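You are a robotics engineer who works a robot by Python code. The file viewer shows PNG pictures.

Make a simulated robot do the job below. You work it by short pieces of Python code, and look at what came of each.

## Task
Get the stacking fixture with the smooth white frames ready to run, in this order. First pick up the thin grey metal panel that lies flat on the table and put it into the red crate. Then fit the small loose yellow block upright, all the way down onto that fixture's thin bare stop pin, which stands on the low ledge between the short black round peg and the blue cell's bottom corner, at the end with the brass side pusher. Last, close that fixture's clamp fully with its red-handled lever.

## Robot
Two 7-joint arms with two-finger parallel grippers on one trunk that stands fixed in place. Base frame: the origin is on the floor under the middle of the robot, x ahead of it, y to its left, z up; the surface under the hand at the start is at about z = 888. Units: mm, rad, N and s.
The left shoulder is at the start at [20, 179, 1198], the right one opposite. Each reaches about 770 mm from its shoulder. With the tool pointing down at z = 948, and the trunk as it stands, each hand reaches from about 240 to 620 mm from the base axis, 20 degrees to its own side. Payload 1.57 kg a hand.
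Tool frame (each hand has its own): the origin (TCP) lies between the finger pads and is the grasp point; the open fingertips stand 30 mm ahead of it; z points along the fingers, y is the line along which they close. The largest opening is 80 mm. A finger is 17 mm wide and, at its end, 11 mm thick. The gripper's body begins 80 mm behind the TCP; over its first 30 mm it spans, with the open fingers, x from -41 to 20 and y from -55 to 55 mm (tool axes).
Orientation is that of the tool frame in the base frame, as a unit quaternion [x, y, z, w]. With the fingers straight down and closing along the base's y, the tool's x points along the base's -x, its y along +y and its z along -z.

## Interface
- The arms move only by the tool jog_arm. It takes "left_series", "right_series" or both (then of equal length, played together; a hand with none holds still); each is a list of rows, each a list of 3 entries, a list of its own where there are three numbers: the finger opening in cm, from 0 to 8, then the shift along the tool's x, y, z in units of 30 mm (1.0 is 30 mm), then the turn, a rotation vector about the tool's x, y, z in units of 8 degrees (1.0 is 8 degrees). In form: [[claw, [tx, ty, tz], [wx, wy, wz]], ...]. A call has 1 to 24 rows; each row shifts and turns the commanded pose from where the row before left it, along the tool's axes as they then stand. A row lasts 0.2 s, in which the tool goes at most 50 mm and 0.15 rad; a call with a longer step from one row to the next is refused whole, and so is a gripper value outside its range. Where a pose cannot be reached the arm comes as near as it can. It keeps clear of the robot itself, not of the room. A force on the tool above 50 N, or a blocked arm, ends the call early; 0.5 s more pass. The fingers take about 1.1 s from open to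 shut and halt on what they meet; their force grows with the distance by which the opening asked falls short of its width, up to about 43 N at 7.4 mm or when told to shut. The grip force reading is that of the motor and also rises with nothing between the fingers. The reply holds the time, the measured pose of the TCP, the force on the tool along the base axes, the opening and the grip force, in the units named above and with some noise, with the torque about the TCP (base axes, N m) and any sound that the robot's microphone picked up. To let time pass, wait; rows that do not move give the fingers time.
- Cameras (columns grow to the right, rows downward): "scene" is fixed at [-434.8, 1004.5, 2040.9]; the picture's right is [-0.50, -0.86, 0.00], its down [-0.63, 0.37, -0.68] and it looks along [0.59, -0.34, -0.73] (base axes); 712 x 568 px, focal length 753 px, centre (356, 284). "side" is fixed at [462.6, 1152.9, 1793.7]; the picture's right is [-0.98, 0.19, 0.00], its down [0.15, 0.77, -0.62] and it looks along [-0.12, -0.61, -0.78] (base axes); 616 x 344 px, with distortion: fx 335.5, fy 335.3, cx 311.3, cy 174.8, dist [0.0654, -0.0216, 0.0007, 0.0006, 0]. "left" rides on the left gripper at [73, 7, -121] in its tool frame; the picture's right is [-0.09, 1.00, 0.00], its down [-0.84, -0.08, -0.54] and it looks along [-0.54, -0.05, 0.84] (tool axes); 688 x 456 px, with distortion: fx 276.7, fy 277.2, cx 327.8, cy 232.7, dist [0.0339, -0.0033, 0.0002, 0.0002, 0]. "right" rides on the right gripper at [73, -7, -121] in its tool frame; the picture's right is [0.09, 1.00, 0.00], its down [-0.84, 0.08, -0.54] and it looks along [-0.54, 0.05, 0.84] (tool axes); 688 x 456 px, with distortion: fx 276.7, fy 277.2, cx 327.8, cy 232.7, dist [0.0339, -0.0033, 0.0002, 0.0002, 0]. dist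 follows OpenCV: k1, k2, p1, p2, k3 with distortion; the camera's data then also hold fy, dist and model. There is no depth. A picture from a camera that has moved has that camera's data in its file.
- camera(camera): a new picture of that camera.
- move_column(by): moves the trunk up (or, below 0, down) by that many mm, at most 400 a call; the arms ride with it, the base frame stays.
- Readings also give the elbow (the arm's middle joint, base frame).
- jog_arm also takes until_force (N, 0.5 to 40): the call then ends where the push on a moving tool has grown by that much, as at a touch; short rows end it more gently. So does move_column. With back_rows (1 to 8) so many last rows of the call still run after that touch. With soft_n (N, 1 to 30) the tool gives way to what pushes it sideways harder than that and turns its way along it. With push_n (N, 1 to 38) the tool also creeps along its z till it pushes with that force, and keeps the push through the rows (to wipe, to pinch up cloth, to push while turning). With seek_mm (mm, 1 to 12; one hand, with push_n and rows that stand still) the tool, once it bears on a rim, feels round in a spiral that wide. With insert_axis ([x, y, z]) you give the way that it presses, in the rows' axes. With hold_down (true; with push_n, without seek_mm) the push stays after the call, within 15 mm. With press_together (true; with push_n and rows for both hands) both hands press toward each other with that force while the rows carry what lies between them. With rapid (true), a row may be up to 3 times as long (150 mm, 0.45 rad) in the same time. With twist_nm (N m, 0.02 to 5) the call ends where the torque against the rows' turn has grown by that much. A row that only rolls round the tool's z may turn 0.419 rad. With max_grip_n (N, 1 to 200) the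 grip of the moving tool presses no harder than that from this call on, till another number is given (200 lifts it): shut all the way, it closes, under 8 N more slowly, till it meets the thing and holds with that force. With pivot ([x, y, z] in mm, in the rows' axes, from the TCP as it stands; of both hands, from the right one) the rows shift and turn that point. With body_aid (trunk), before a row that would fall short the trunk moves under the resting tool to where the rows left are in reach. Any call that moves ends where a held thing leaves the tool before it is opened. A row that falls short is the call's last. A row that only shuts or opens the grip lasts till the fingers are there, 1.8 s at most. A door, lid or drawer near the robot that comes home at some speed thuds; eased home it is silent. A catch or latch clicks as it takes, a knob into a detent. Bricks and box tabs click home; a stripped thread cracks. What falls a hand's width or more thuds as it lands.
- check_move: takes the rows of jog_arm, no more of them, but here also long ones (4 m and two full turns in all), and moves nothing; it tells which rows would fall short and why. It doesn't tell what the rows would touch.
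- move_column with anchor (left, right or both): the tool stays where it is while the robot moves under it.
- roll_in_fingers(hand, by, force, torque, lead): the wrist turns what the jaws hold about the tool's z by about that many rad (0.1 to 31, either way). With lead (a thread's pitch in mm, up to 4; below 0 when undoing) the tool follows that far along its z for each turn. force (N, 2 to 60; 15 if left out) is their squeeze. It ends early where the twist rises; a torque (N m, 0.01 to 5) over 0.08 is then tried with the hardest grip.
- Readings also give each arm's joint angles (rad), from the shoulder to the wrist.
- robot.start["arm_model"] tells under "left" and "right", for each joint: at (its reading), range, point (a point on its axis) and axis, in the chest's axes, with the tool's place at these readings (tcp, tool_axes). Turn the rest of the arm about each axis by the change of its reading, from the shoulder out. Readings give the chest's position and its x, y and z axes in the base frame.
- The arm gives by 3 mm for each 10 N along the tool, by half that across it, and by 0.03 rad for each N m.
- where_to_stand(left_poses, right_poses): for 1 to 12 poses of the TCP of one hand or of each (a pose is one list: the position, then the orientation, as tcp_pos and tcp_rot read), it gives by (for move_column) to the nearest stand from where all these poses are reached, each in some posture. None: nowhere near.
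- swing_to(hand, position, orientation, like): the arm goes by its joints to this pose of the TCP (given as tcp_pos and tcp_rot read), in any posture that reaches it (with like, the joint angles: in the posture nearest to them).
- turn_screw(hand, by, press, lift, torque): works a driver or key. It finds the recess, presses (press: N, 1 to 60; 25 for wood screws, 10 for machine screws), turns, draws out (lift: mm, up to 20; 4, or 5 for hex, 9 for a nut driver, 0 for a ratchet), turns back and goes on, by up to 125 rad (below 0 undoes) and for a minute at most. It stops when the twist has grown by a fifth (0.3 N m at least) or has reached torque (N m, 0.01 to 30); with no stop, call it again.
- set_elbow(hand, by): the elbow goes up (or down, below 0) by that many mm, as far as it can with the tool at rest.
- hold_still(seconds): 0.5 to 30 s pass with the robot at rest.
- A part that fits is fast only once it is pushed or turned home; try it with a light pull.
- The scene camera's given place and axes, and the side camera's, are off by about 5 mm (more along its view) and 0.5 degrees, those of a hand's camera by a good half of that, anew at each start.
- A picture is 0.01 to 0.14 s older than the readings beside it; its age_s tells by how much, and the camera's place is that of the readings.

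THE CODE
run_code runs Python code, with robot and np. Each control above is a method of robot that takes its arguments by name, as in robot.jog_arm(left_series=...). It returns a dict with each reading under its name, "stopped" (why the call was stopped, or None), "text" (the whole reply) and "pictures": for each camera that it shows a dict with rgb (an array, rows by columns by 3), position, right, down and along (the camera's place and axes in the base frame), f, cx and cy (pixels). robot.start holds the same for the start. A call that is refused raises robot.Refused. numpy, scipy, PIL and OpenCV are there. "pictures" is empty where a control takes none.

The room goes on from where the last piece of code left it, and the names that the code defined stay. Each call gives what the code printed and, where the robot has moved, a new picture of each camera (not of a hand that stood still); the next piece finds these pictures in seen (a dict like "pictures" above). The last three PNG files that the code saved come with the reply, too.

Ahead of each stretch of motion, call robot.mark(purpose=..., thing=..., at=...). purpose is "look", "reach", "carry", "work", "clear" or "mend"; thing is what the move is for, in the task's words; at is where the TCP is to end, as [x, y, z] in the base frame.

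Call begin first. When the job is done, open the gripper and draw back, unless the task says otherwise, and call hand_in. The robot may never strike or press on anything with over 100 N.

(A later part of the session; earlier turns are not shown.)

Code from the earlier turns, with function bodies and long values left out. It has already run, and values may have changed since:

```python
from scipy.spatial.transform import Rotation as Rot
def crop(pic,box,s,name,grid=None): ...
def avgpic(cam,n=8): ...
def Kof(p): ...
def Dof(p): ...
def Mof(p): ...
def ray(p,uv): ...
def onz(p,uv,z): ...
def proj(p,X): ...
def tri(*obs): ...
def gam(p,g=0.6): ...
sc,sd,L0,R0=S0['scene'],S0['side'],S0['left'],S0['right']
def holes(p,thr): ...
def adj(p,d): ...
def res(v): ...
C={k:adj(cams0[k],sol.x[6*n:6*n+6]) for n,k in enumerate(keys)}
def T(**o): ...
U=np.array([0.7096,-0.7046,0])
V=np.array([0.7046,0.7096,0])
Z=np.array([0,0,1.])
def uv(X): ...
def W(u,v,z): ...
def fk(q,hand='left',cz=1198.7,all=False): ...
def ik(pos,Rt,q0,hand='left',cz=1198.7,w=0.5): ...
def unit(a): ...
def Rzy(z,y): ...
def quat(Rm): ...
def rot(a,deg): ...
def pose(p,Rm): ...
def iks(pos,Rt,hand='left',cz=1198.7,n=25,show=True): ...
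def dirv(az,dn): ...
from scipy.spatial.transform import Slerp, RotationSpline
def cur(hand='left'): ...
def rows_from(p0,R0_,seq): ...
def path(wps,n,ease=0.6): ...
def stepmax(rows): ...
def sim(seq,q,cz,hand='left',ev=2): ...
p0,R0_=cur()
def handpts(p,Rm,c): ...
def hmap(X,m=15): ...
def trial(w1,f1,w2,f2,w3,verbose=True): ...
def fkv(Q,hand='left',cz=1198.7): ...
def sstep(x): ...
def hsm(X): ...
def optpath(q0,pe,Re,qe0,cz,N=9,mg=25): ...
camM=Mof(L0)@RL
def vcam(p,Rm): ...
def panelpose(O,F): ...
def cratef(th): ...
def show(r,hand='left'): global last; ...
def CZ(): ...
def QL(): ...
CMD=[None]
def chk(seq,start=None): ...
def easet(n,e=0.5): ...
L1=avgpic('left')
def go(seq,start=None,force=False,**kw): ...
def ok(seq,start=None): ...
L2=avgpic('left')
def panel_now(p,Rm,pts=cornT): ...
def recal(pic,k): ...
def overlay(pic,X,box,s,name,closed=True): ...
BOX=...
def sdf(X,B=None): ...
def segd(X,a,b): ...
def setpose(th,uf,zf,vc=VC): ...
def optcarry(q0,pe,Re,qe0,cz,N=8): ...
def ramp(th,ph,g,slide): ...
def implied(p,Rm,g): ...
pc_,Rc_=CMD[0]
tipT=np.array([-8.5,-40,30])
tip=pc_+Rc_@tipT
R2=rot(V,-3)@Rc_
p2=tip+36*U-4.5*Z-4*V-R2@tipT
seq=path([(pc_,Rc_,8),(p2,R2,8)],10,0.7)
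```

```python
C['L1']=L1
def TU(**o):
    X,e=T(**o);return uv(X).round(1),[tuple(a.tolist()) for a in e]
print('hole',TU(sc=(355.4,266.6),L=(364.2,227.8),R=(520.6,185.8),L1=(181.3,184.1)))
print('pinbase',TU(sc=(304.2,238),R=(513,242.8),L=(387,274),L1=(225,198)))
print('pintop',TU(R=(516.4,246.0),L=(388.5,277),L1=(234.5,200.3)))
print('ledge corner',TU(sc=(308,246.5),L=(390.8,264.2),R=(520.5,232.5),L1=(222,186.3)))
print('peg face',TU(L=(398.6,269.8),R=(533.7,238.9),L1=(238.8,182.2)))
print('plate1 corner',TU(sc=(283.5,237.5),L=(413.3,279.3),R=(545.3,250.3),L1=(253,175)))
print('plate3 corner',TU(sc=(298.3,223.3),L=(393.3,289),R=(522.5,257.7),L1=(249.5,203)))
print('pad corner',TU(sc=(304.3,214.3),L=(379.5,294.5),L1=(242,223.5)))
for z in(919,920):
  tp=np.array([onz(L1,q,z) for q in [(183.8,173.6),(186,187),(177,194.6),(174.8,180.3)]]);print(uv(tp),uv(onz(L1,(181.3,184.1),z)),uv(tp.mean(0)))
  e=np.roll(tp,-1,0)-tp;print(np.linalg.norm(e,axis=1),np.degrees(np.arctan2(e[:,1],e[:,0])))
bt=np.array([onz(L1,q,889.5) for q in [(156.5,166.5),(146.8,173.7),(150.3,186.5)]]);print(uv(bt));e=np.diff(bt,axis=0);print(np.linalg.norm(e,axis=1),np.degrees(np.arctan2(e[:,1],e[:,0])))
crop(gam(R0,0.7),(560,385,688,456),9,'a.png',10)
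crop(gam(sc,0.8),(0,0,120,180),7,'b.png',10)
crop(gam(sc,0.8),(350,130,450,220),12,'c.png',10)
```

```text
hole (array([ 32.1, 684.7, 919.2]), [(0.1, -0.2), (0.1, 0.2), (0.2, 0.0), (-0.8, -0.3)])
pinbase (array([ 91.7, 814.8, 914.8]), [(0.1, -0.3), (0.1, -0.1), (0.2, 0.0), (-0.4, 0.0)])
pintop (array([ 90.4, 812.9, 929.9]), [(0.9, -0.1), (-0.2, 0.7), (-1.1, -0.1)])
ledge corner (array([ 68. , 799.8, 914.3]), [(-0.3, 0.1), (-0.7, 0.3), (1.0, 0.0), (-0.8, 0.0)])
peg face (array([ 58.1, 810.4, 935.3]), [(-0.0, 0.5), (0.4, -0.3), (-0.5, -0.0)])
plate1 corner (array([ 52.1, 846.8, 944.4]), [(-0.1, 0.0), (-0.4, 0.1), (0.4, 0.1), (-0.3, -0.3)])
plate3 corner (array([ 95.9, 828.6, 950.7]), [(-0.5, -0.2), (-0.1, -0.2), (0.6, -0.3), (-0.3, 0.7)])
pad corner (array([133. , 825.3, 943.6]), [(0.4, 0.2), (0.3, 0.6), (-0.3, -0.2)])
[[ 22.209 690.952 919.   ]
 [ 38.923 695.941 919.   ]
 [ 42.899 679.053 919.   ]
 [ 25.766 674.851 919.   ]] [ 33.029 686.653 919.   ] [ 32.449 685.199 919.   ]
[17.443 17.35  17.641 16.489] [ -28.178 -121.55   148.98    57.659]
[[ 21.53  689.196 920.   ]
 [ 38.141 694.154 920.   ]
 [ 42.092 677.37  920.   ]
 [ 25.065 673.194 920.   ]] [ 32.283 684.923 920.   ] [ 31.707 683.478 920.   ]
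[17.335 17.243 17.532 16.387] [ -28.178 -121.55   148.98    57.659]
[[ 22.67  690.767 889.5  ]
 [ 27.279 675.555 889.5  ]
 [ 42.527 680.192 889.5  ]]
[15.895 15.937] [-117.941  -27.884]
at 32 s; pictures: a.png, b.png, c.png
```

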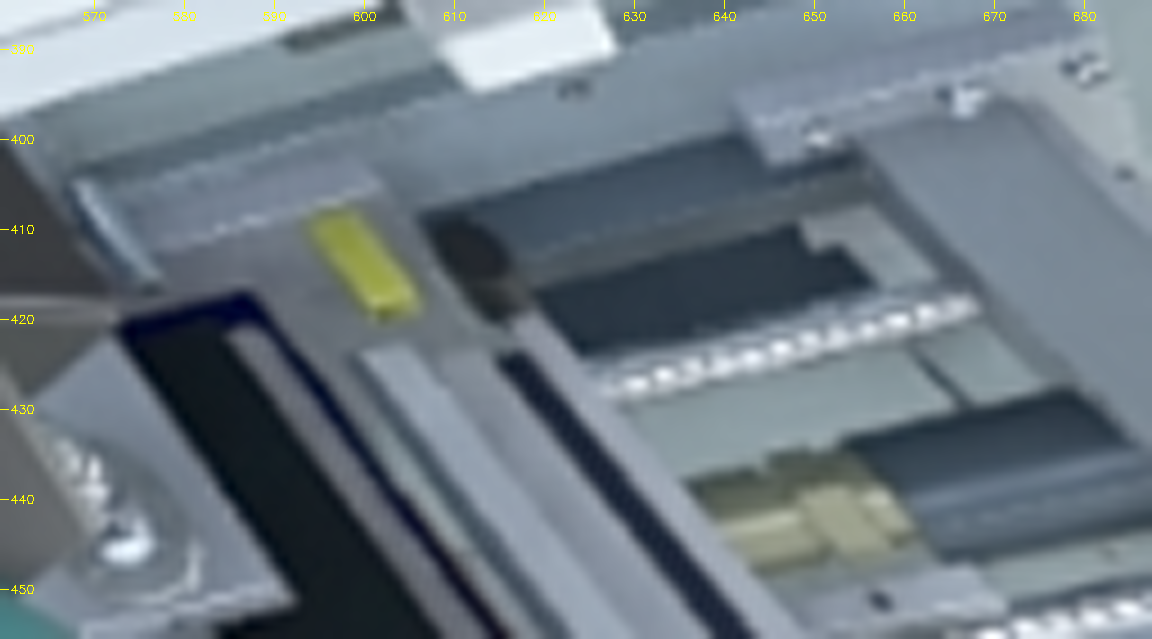

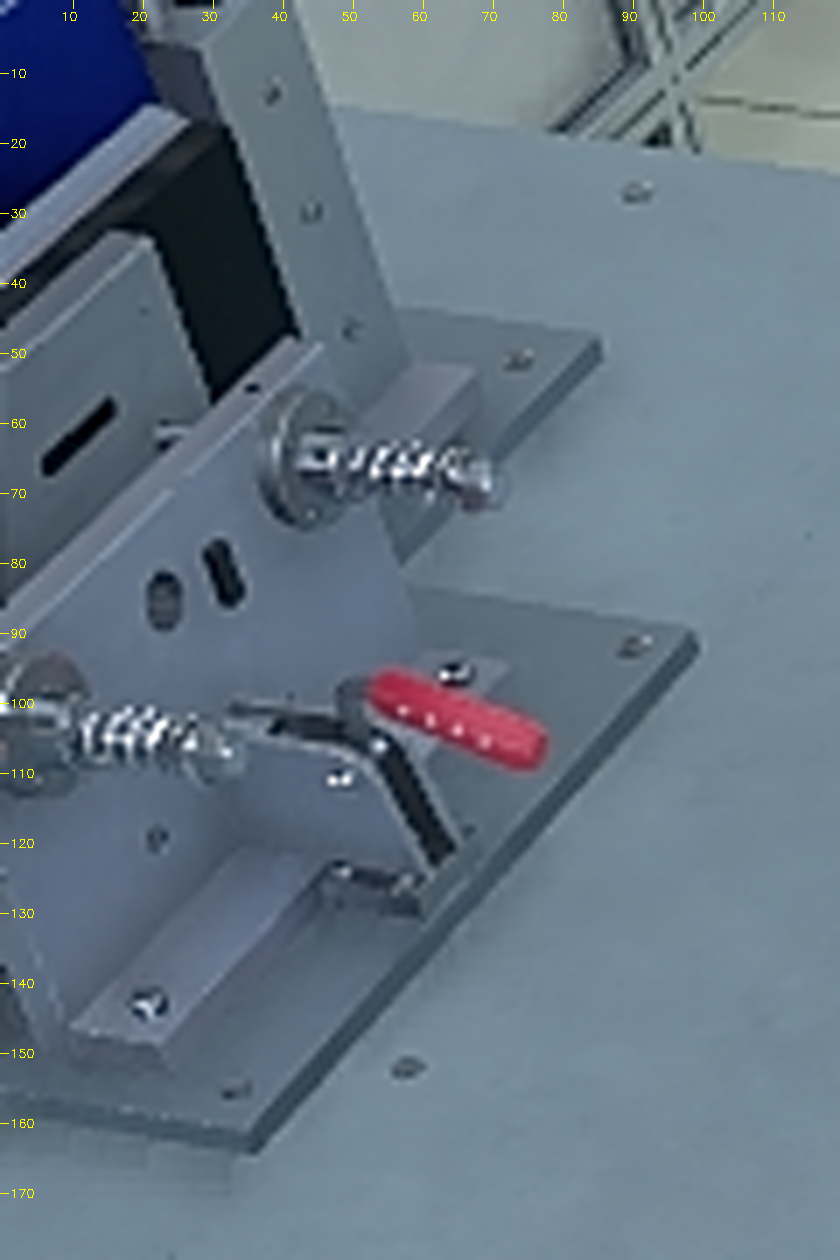

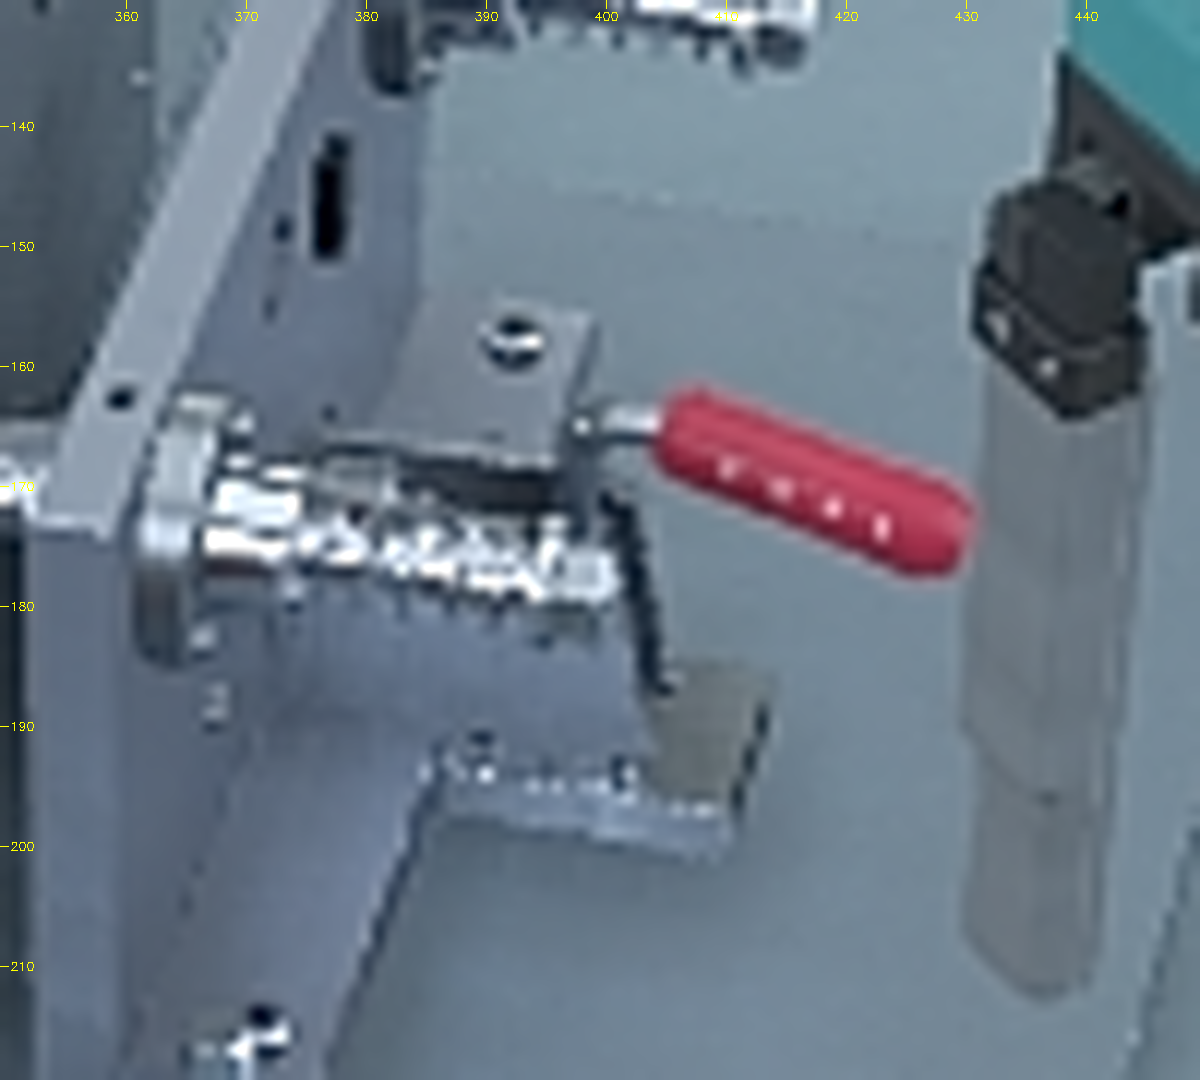

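```python
def Rt(az,dn): return Rzy(dirv(az,dn),np.cross(dirv(az,0),Z))
Rb=Rt(62,30);blk=W(32.3,684.9,889.5)
pb=blk+31*Z-21*dirv(62,0)
ppb=pb-50*Rb[:,2]+10*Z
pc_,Rc_=cur();CMD[0]=None
S=Slerp([0,1],Rot.from_matrix([Rc_,Rb]));print(np.degrees((Rot.from_matrix(Rb@Rc_.T)).magnitude()))
seq=path([(pc_,Rc_,8),(W(-295,745,1040),S(0.08).as_matrix(),7),(W(-215,715,1085),S(0.35).as_matrix(),5),(ppb+110*Z,Rb,3.6)],24,0.35)
print([int(sdf(handpts(*s)).min()) for s in seq])
sim(seq,QL(),CZ(),ev=3);chk(seq)
```

```text
149.58531860940428
[40, 53, 61, 61, 60, 59, 57, 52, 44, 36, 31, 31, 33, 41, 51, 63, 78, 94, 110, 127, 120, 111, 106, 103]
2 [-296.  746. 1038.] [ 0.22  1.04  0.3   1.11  0.27 -1.26 -0.05] e0.0 m0.75 elb [-251.  363. 1158.] wr [-210.  628. 1189.]
5 [-266.  730. 1070.] [ 0.12  1.1   0.26  1.33  0.28 -1.39 -0.18] e0.0 m0.62 elb [-268.  357. 1167.] wr [-173.  607. 1212.]
8 [-219.  716. 1085.] [ 0.12  1.16  0.09  1.51  0.28 -1.48 -0.35] e0.0 m0.52 elb [-272.  361. 1180.] wr [-122.  583. 1215.]
11 [-166.  698. 1085.] [ 0.19  1.19 -0.12  1.65  0.23 -1.56 -0.56] e0.0 m0.45 elb [-267.  366. 1184.] wr [ -72.  552. 1203.]
14 [-110.  678. 1083.] [ 0.33  1.15 -0.33  1.76  0.15 -1.65 -0.83] e0.0 m0.36 elb [-249.  374. 1177.] wr [ -23.  520. 1192.]
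17 [ -51.  658. 1079.] [ 0.47  1.07 -0.52  1.81  0.08 -1.72 -1.12] e0.0 m0.29 elb [-222.  382. 1165.] wr [  24.  492. 1184.]
20 [   4.  639. 1073.] [ 0.6   0.97 -0.67  1.82  0.03 -1.76 -1.39] e0.0 m0.24 elb [-191.  389. 1154.] wr [  67.  467. 1176.]
23 [  51.  623. 1066.] [ 0.69  0.88 -0.79  1.79  0.02 -1.79 -1.6 ] e0.0 m0.22 elb [-160.  393. 1148.] wr [ 103.  449. 1170.]
[32.32   0.135] every row is in reach
at 32 s; pictures: scene, side
```

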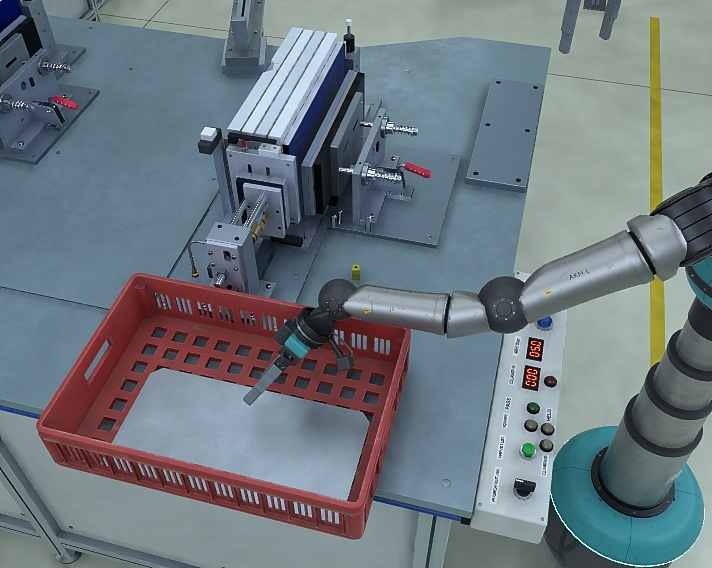

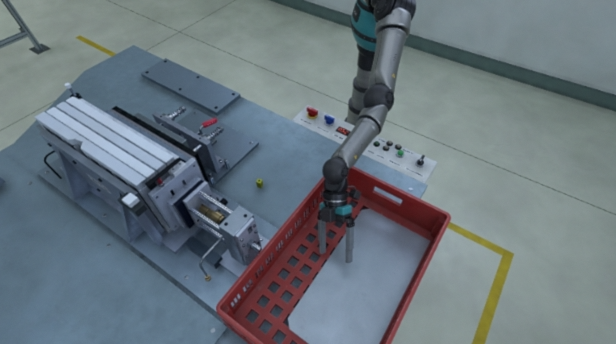

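```python
seq=path([(pc_,Rc_,8),(W(-295,745,1040),S(0.08).as_matrix(),7),(W(-215,715,1085),S(0.35).as_matrix(),5),(ppb+110*Z,Rb,3.6)],24,0.55)
print(stepmax(rows_from(pc_,Rc_,seq)))
robot.mark(purpose='reach',thing='small loose yellow block',at=pb.tolist())
r=go(seq)
def snap(n=8):
    q=avgpic('left',n);q['tcp']=cur();return q
L3=snap();crop(gam(L3,0.7),(200,0,688,340),3,'a.png',20)
```

```text
(np.float64(28.307518646280208), np.float64(0.1461488428766301))
t 37.1 stop None | pos [476.4, 406.3, 1065.1] uv [  51.8  624.  1065.1] F [-0.3, -0.1, 0.5] T [-0.05, -0.01, 0.02] gap 35.2 gf 0.0
   q [0.707, 0.887, -0.81, 1.791, 0.023, -1.791, -1.592] elb [165.7, 391.4, 1149.9] cz 1288.9 {"left joints allow a turn about the tool's z of": [1.745, -5.236]}
   err [ 1.1 -0.2 -0.4] [0.02 0.06 0.05]
at 37 s; pictures: scene, left, side, a.png
```

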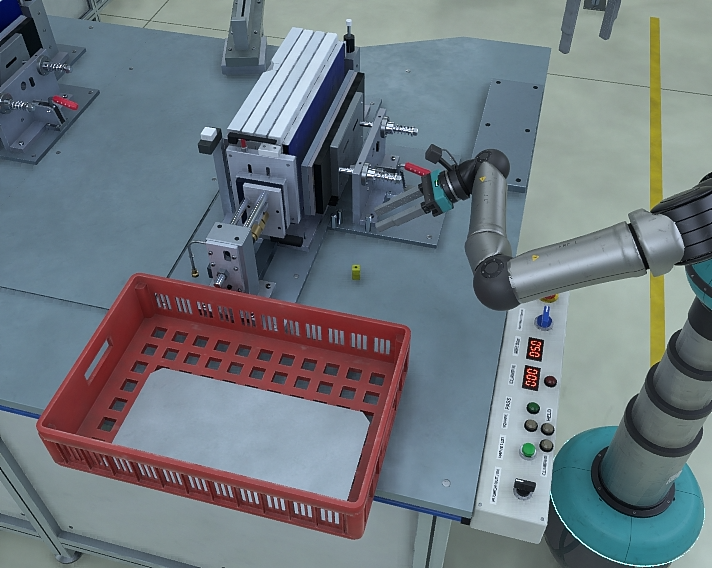

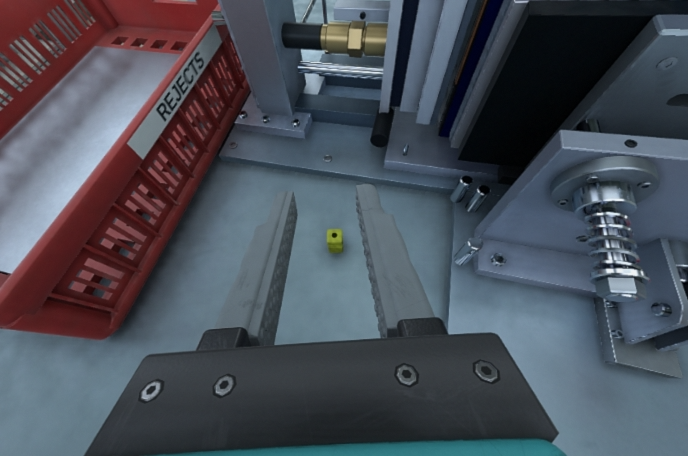

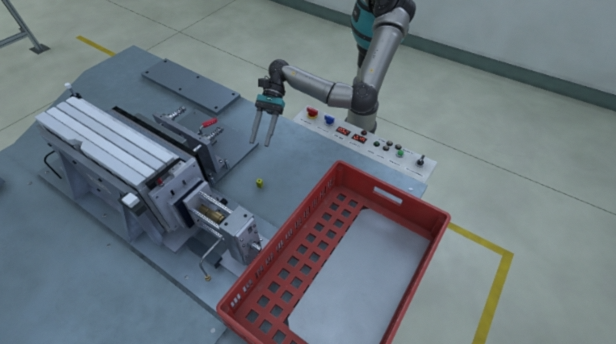

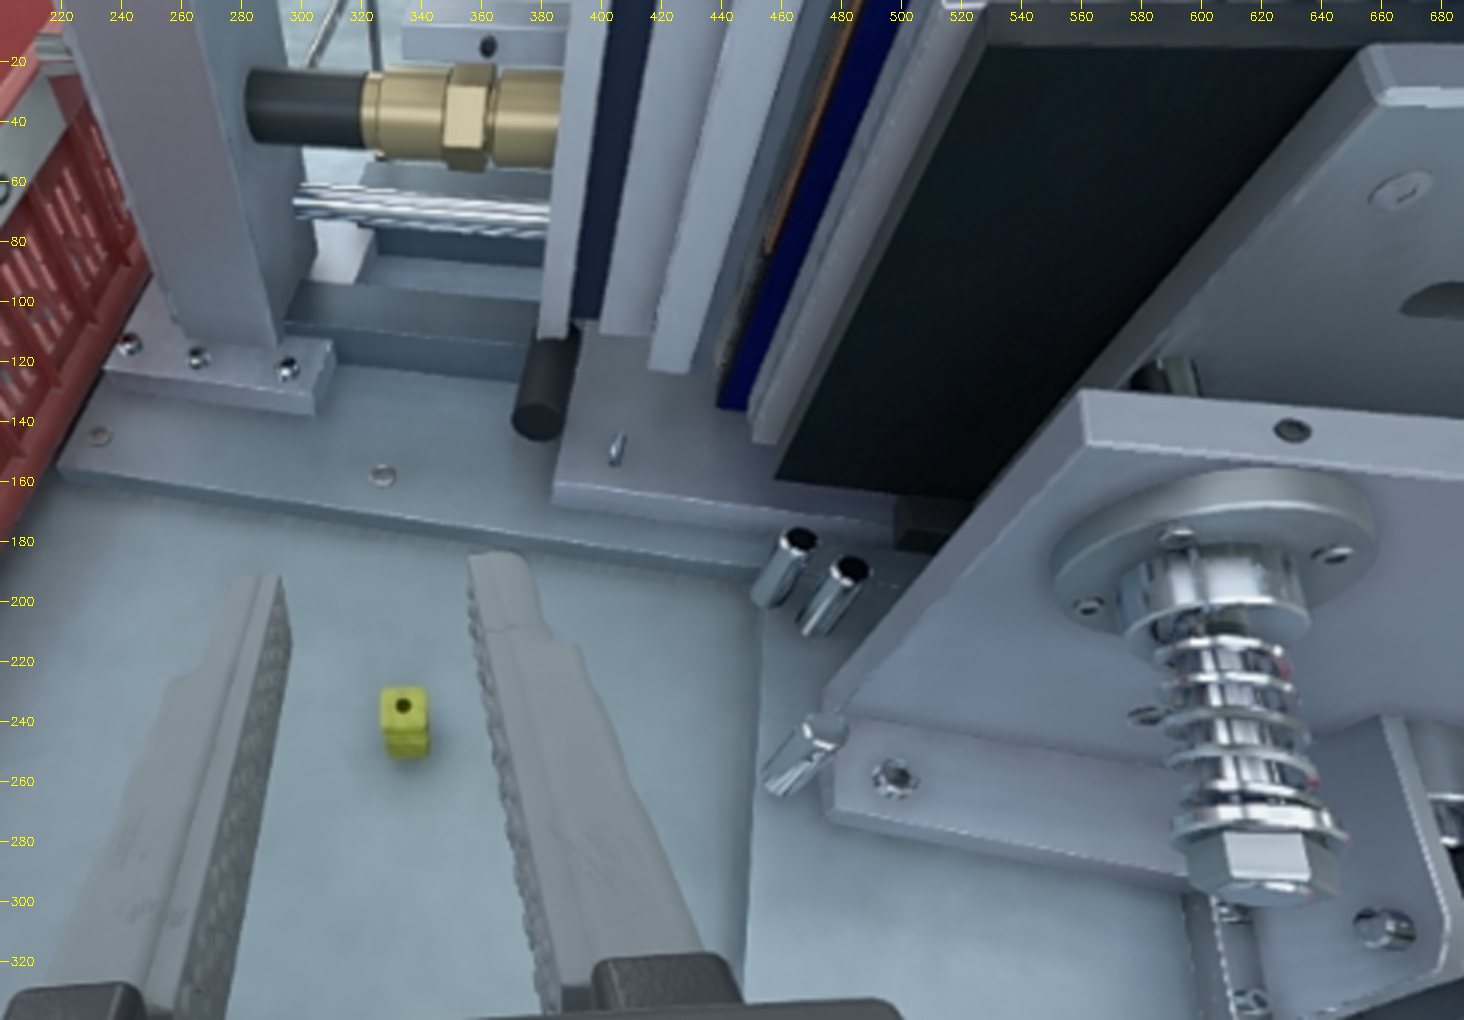

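```python
show(robot.move_column(by=-110));CMD[0]=None
L4=snap();crop(gam(L4,0.8),(270,160,390,260),10,'a.png',10);crop(gam(L4,0.7),(360,0,480,100),10,'b.png',10)
crop(gam(L3,0.8),(310,130,430,260),9,'c.png',10)
```

```text
t 39.0 stop None | pos [475.4, 405.2, 955.8] uv [ 51.8 622.5 955.8] F [0.9, 0.2, 0.1] T [0.03, 0.0, -0.01] gap 35.2 gf 0.0
   q [0.707, 0.888, -0.806, 1.789, 0.024, -1.787, -1.592] elb [164.7, 393.2, 1037.8] cz 1178.7 {}
at 39 s; pictures: scene, right, left, side, a.png, b.png, c.png
```

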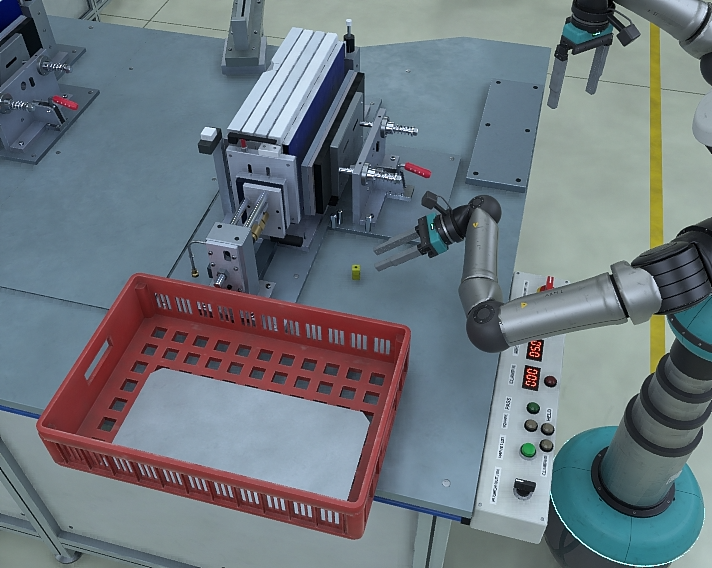

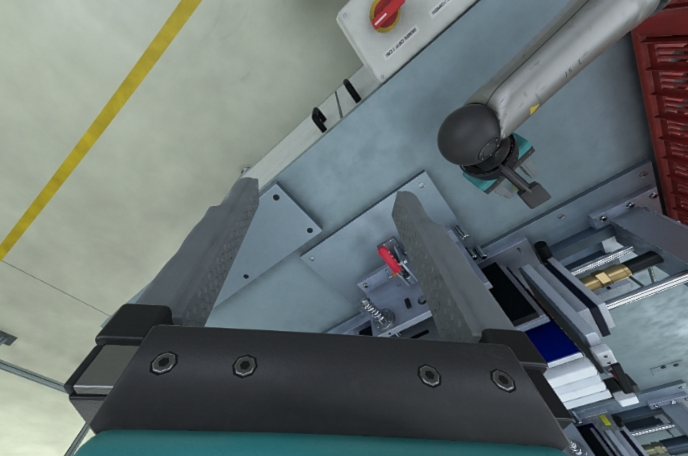

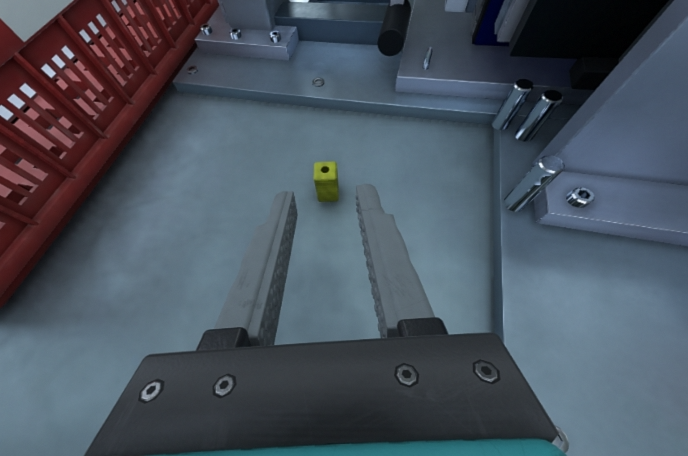

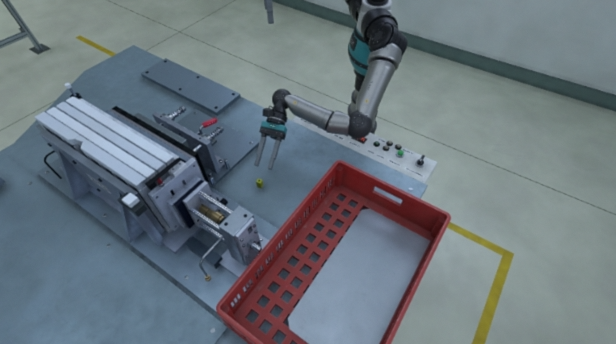

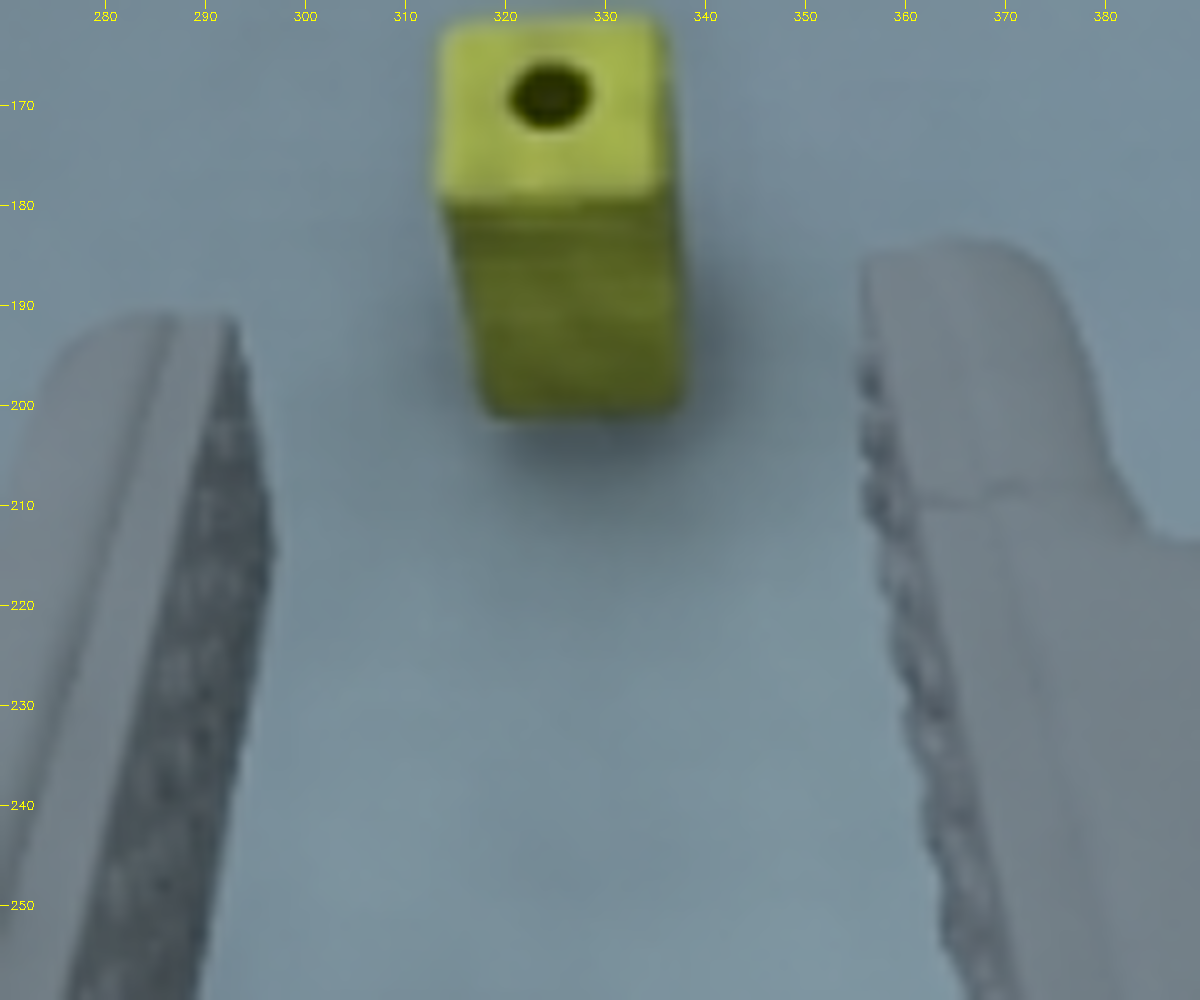

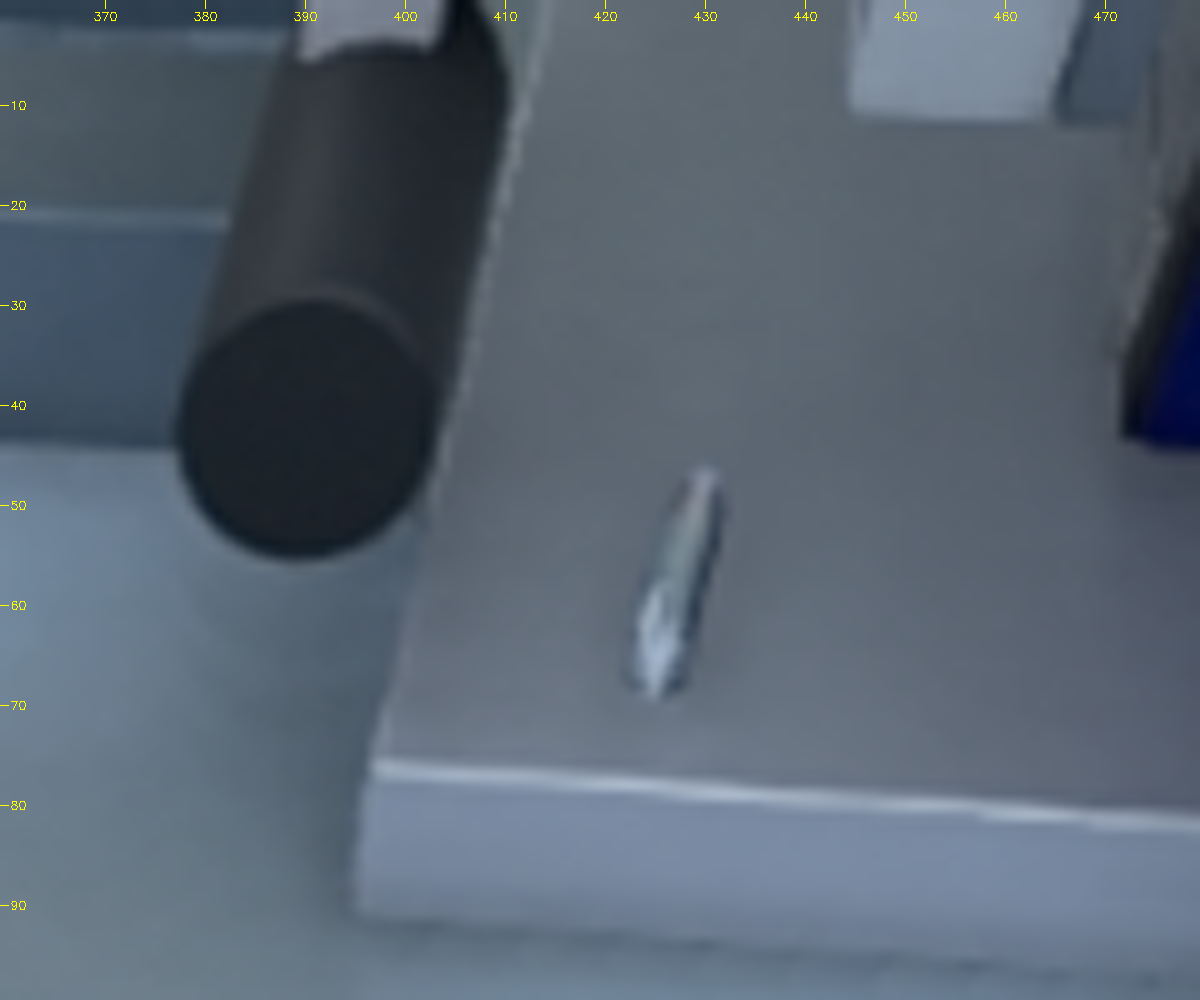

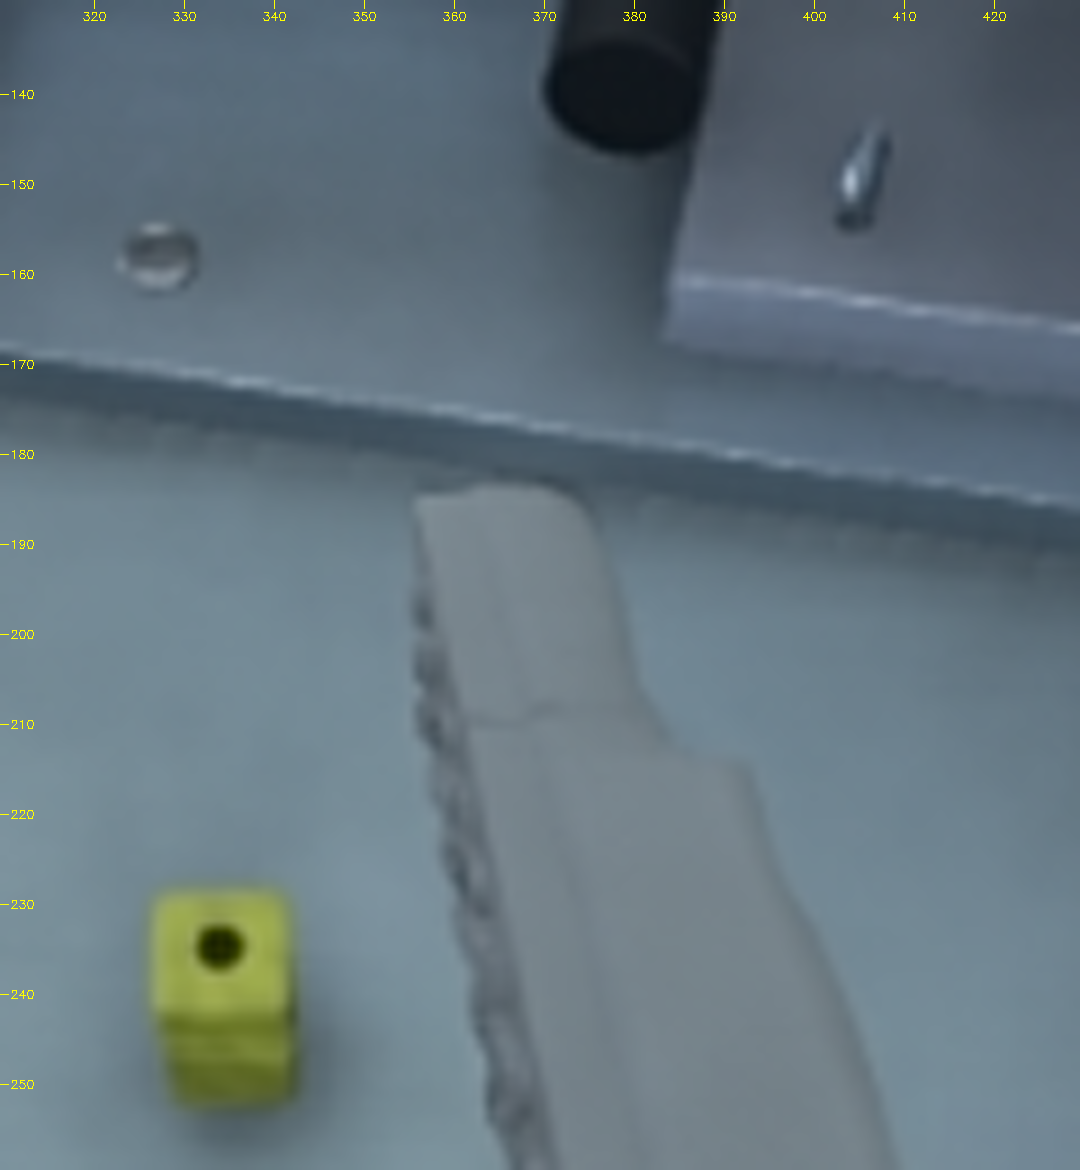

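```python
L0['tcp']=(p0,R0_)
for L in (L0,L1,L2,L3,L4):
    p_,R_=L['tcp'];print(R_.T@(L['position']-p_),np.degrees(Rot.from_matrix((Mof(L)@R_).T@camM).as_rotvec()),proj(L,np.array([[8.5,-17.6,30],[8.5,17.6,30],[-8.5,-17.6,30]])@R_.T+p_).round(1).tolist())
print([robot.camera(camera='left')['pictures']['left']['position'].tolist() for i in range(4)])
C['L3']=L3;C['L4']=L4;C['L2']=L2
print('hole',TU(L1=(181.3,184.1),L3=(334,234.7),L4=(324.5,169.1)))
print('hole',TU(L3=(334,234.7),L4=(324.5,169.1)))
print('pinb',TU(L1=(225,198),L3=(404.3,153.5),L4=(425,67.5)))
print('pint',TU(L1=(235,200.3),L3=(407,143.7),L4=(430.2,46.7)))
print('ledge',TU(L1=(222,186.3),L3=(384.5,160.5),L4=(396.7,76)))
print('peg',TU(L1=(238.8,182.2),L3=(378.8,140.3),L4=(390.2,42.6)))
print('pl3',TU(L1=(249.5,203),L3=(415.7,122.7),L4=(444.3,11)))
for L,cs,h in((L4,[(313.6,161.8),(336,160.7),(336.6,179.3),(313,180.2)],(324.5,169.1)),(L3,[(326.4,228.4),(341.6,228),(342.3,242.2),(326.5,242.5)],(334,234.7))):
  tp=np.array([onz(L,q,919.5) for q in cs]);print(uv(onz(L,h,919.5)),uv(tp.mean(0)))
  e=np.roll(tp,-1,0)-tp;print(np.linalg.norm(e,axis=1),np.degrees(np.arctan2(e[:,1],e[:,0])))
```

```text
[  75.     6.  -121.7] [0. 0. 0.] [[297.9, 190.6], [357.2, 185.5], [301.9, 215.6]]
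[  72.352    6.273 -122.84 ] [0.203 0.215 0.063] [[298.1, 186.7], [357.5, 181.6], [302.2, 211.9]]
[  74.154    6.305 -121.705] [0.139 0.205 0.135] [[298.2, 190.3], [357.6, 185.1], [302.3, 215.4]]
[  71.798    6.703 -122.638] [0.133 0.02  0.161] [[297.0, 185.1], [356.6, 179.9], [301.2, 210.5]]
[  74.767    6.686 -120.402] [ 0.01  -0.086  0.054] [[296.6, 190.9], [356.4, 185.7], [300.8, 215.9]]
[[449.9, 342.9, 1080.7], [449.9, 342.9, 1080.7], [449.9, 342.9, 1080.7], [449.9, 342.9, 1080.7]]
hole (array([ 31.2, 684.8, 921.3]), [(1.2, -0.6), (0.2, 0.0), (0.5, 1.7)])
hole (array([ 31.8, 682.6, 925.9]), [(0.0, -0.0), (-0.0, 0.0)])
pinb (array([ 90.1, 814.4, 917.2]), [(1.0, -0.4), (0.3, 0.2), (0.1, 1.7)])
pint (array([ 90.3, 815.7, 933.1]), [(1.1, -0.2), (0.1, -0.3), (-0.1, 2.8)])
ledge (array([ 67.4, 800.8, 916.4]), [(0.9, -0.1), (-0.1, -0.3), (0.2, 2.2)])
peg (array([ 57.2, 810.9, 937.6]), [(1.1, -0.3), (0.3, 0.0), (0.0, 2.4)])
pl3 (array([ 94.9, 830.5, 951.6]), [(0.8, -0.0), (-0.0, -0.3), (-0.2, 2.6)])
[ 29.955 687.684 919.5  ] [ 30.437 686.602 919.5  ]
[16.942 17.312 17.2   17.181] [ -30.955 -119.932  148.615   59.218]
[ 30.685 685.64  919.5  ] [ 31.014 685.11  919.5  ]
[16.778 17.207 16.99  17.143] [ -31.426 -119.427  148.376   59.87 ]
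at 39 s; pictures: none, as the robot has not moved
```

```python
camPn=np.array([73.4,8.2,-121.5])
p_,R_=cur();X=onz(L4,(324.8,170.3),919.5)
Xt=camPn+camM.T@(Mof(L4)@(X-L4['position']));Xw=p_+R_@Xt;print(Xt,uv(Xw))
blk=W(*(0.5*uv(Xw)[:2]+0.5*np.array([32,685])),889.5)
Rb=Rt(60,30);pb=blk+31.5*Z-21.5*dirv(60,0)
robot.mark(purpose='reach',thing='small loose yellow block',at=pb.tolist())
r=go(path([(*cur(),3.6),(pb,Rb,3.0)],7,0.8))
L5=snap();crop(gam(L5,0.8),(270,150,390,250),10,'a.png',10)
S5=recal(avgpic('scene'),'sc');crop(gam(S5,0.8),(325,235,425,300),10,'b.png',10)
```

```text
[ 1.217 -0.215 75.698] [ 32.406 685.775 919.06 ]
t 40.9 stop None | pos [495.3, 445.4, 921.5] uv [ 37.6 665.  921.5] F [-0.7, 0.0, -0.9] T [-0.01, 0.04, 0.01] gap 29.3 gf 0.0
   q [0.674, 0.909, -0.812, 1.616, 0.023, -1.555, -1.585] elb [156.5, 397.7, 1035.2] cz 1178.7 {"left joints allow a turn about the tool's z of": [1.745, -5.76]}
   err [0.3 0.4 0.5] [-0.05  0.09  0.03]
at 41 s; pictures: scene, left, side, a.png, b.png
```

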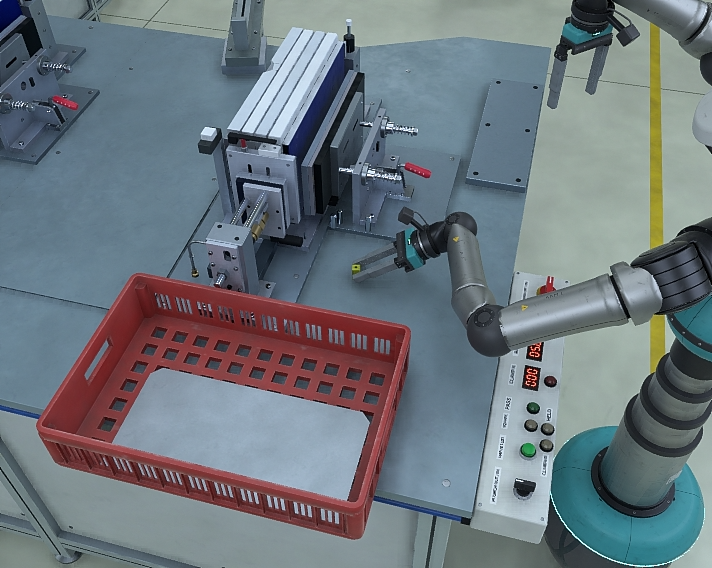

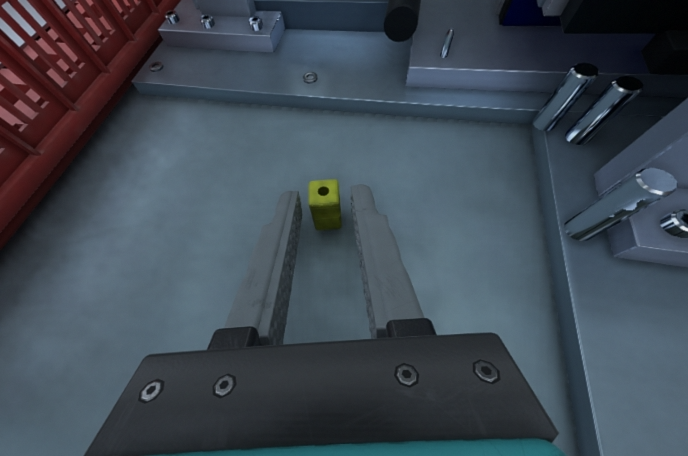

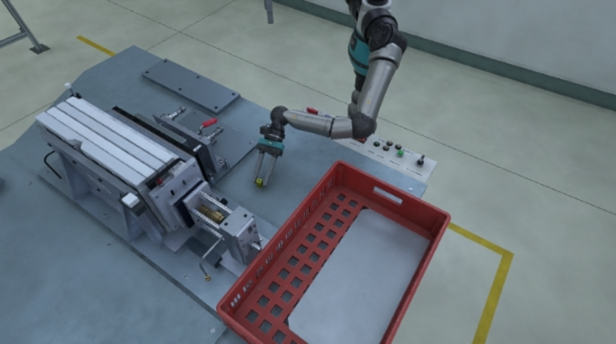

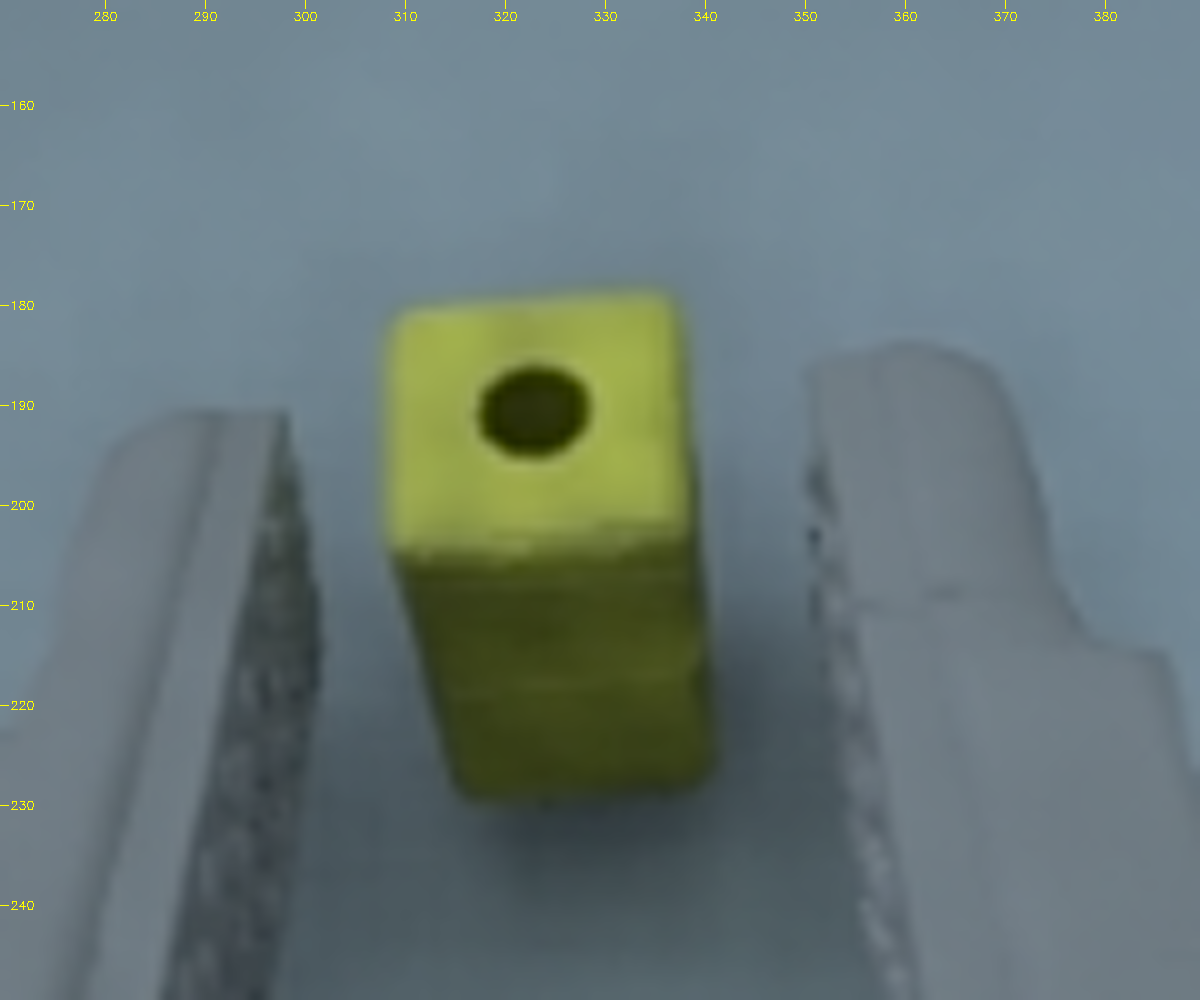

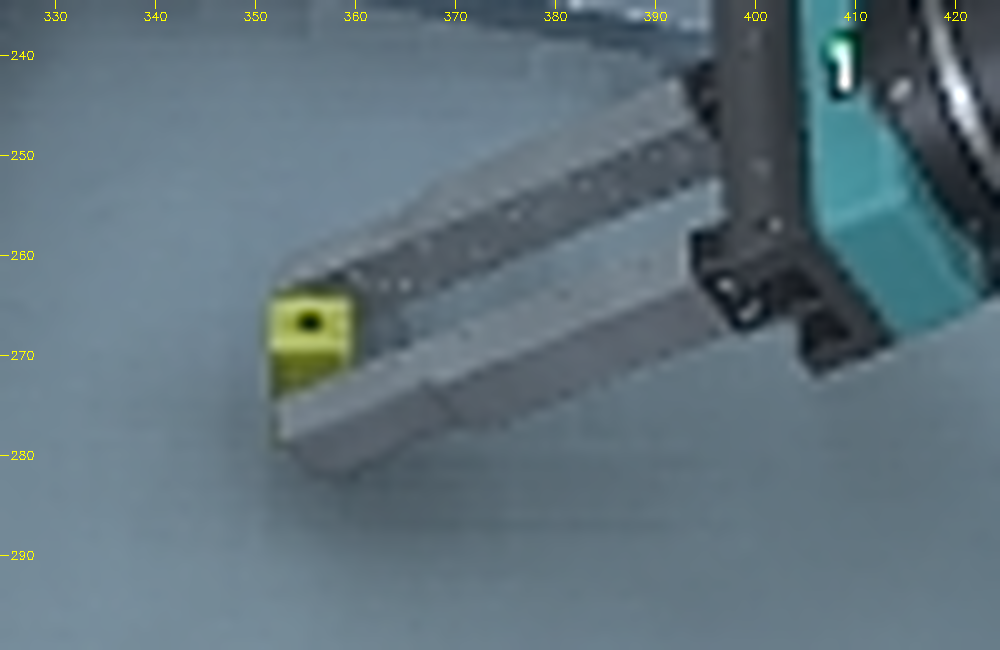

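```python
r=go([(*CMD[0],0)])
L6=snap();crop(gam(L6,0.8),(270,150,390,250),10,'a.png',10)
crop(gam(L5,0.7),(370,0,490,100),10,'b.png',10)
```

```text
t 41.7 stop None | pos [495.2, 445.5, 921.5] uv [ 37.5 665.  921.5] F [-0.3, -0.3, 0.5] T [0.0, 0.01, -0.02] gap 15.7 gf 42.9
   q [0.674, 0.909, -0.812, 1.618, 0.023, -1.555, -1.585] elb [156.5, 397.7, 1035.2] cz 1178.7 {'left_mean force': [-0.27, -0.13, 0.05], 'right_mean force': [-0.2, -0.09, -0.19], "left joints allow a turn about the tool's z of": [1.745, -5.76]}
   err [0.2 0.5 0.5] [-0.05  0.09  0.03]
at 42 s; pictures: scene, left, side, a.png, b.png
```

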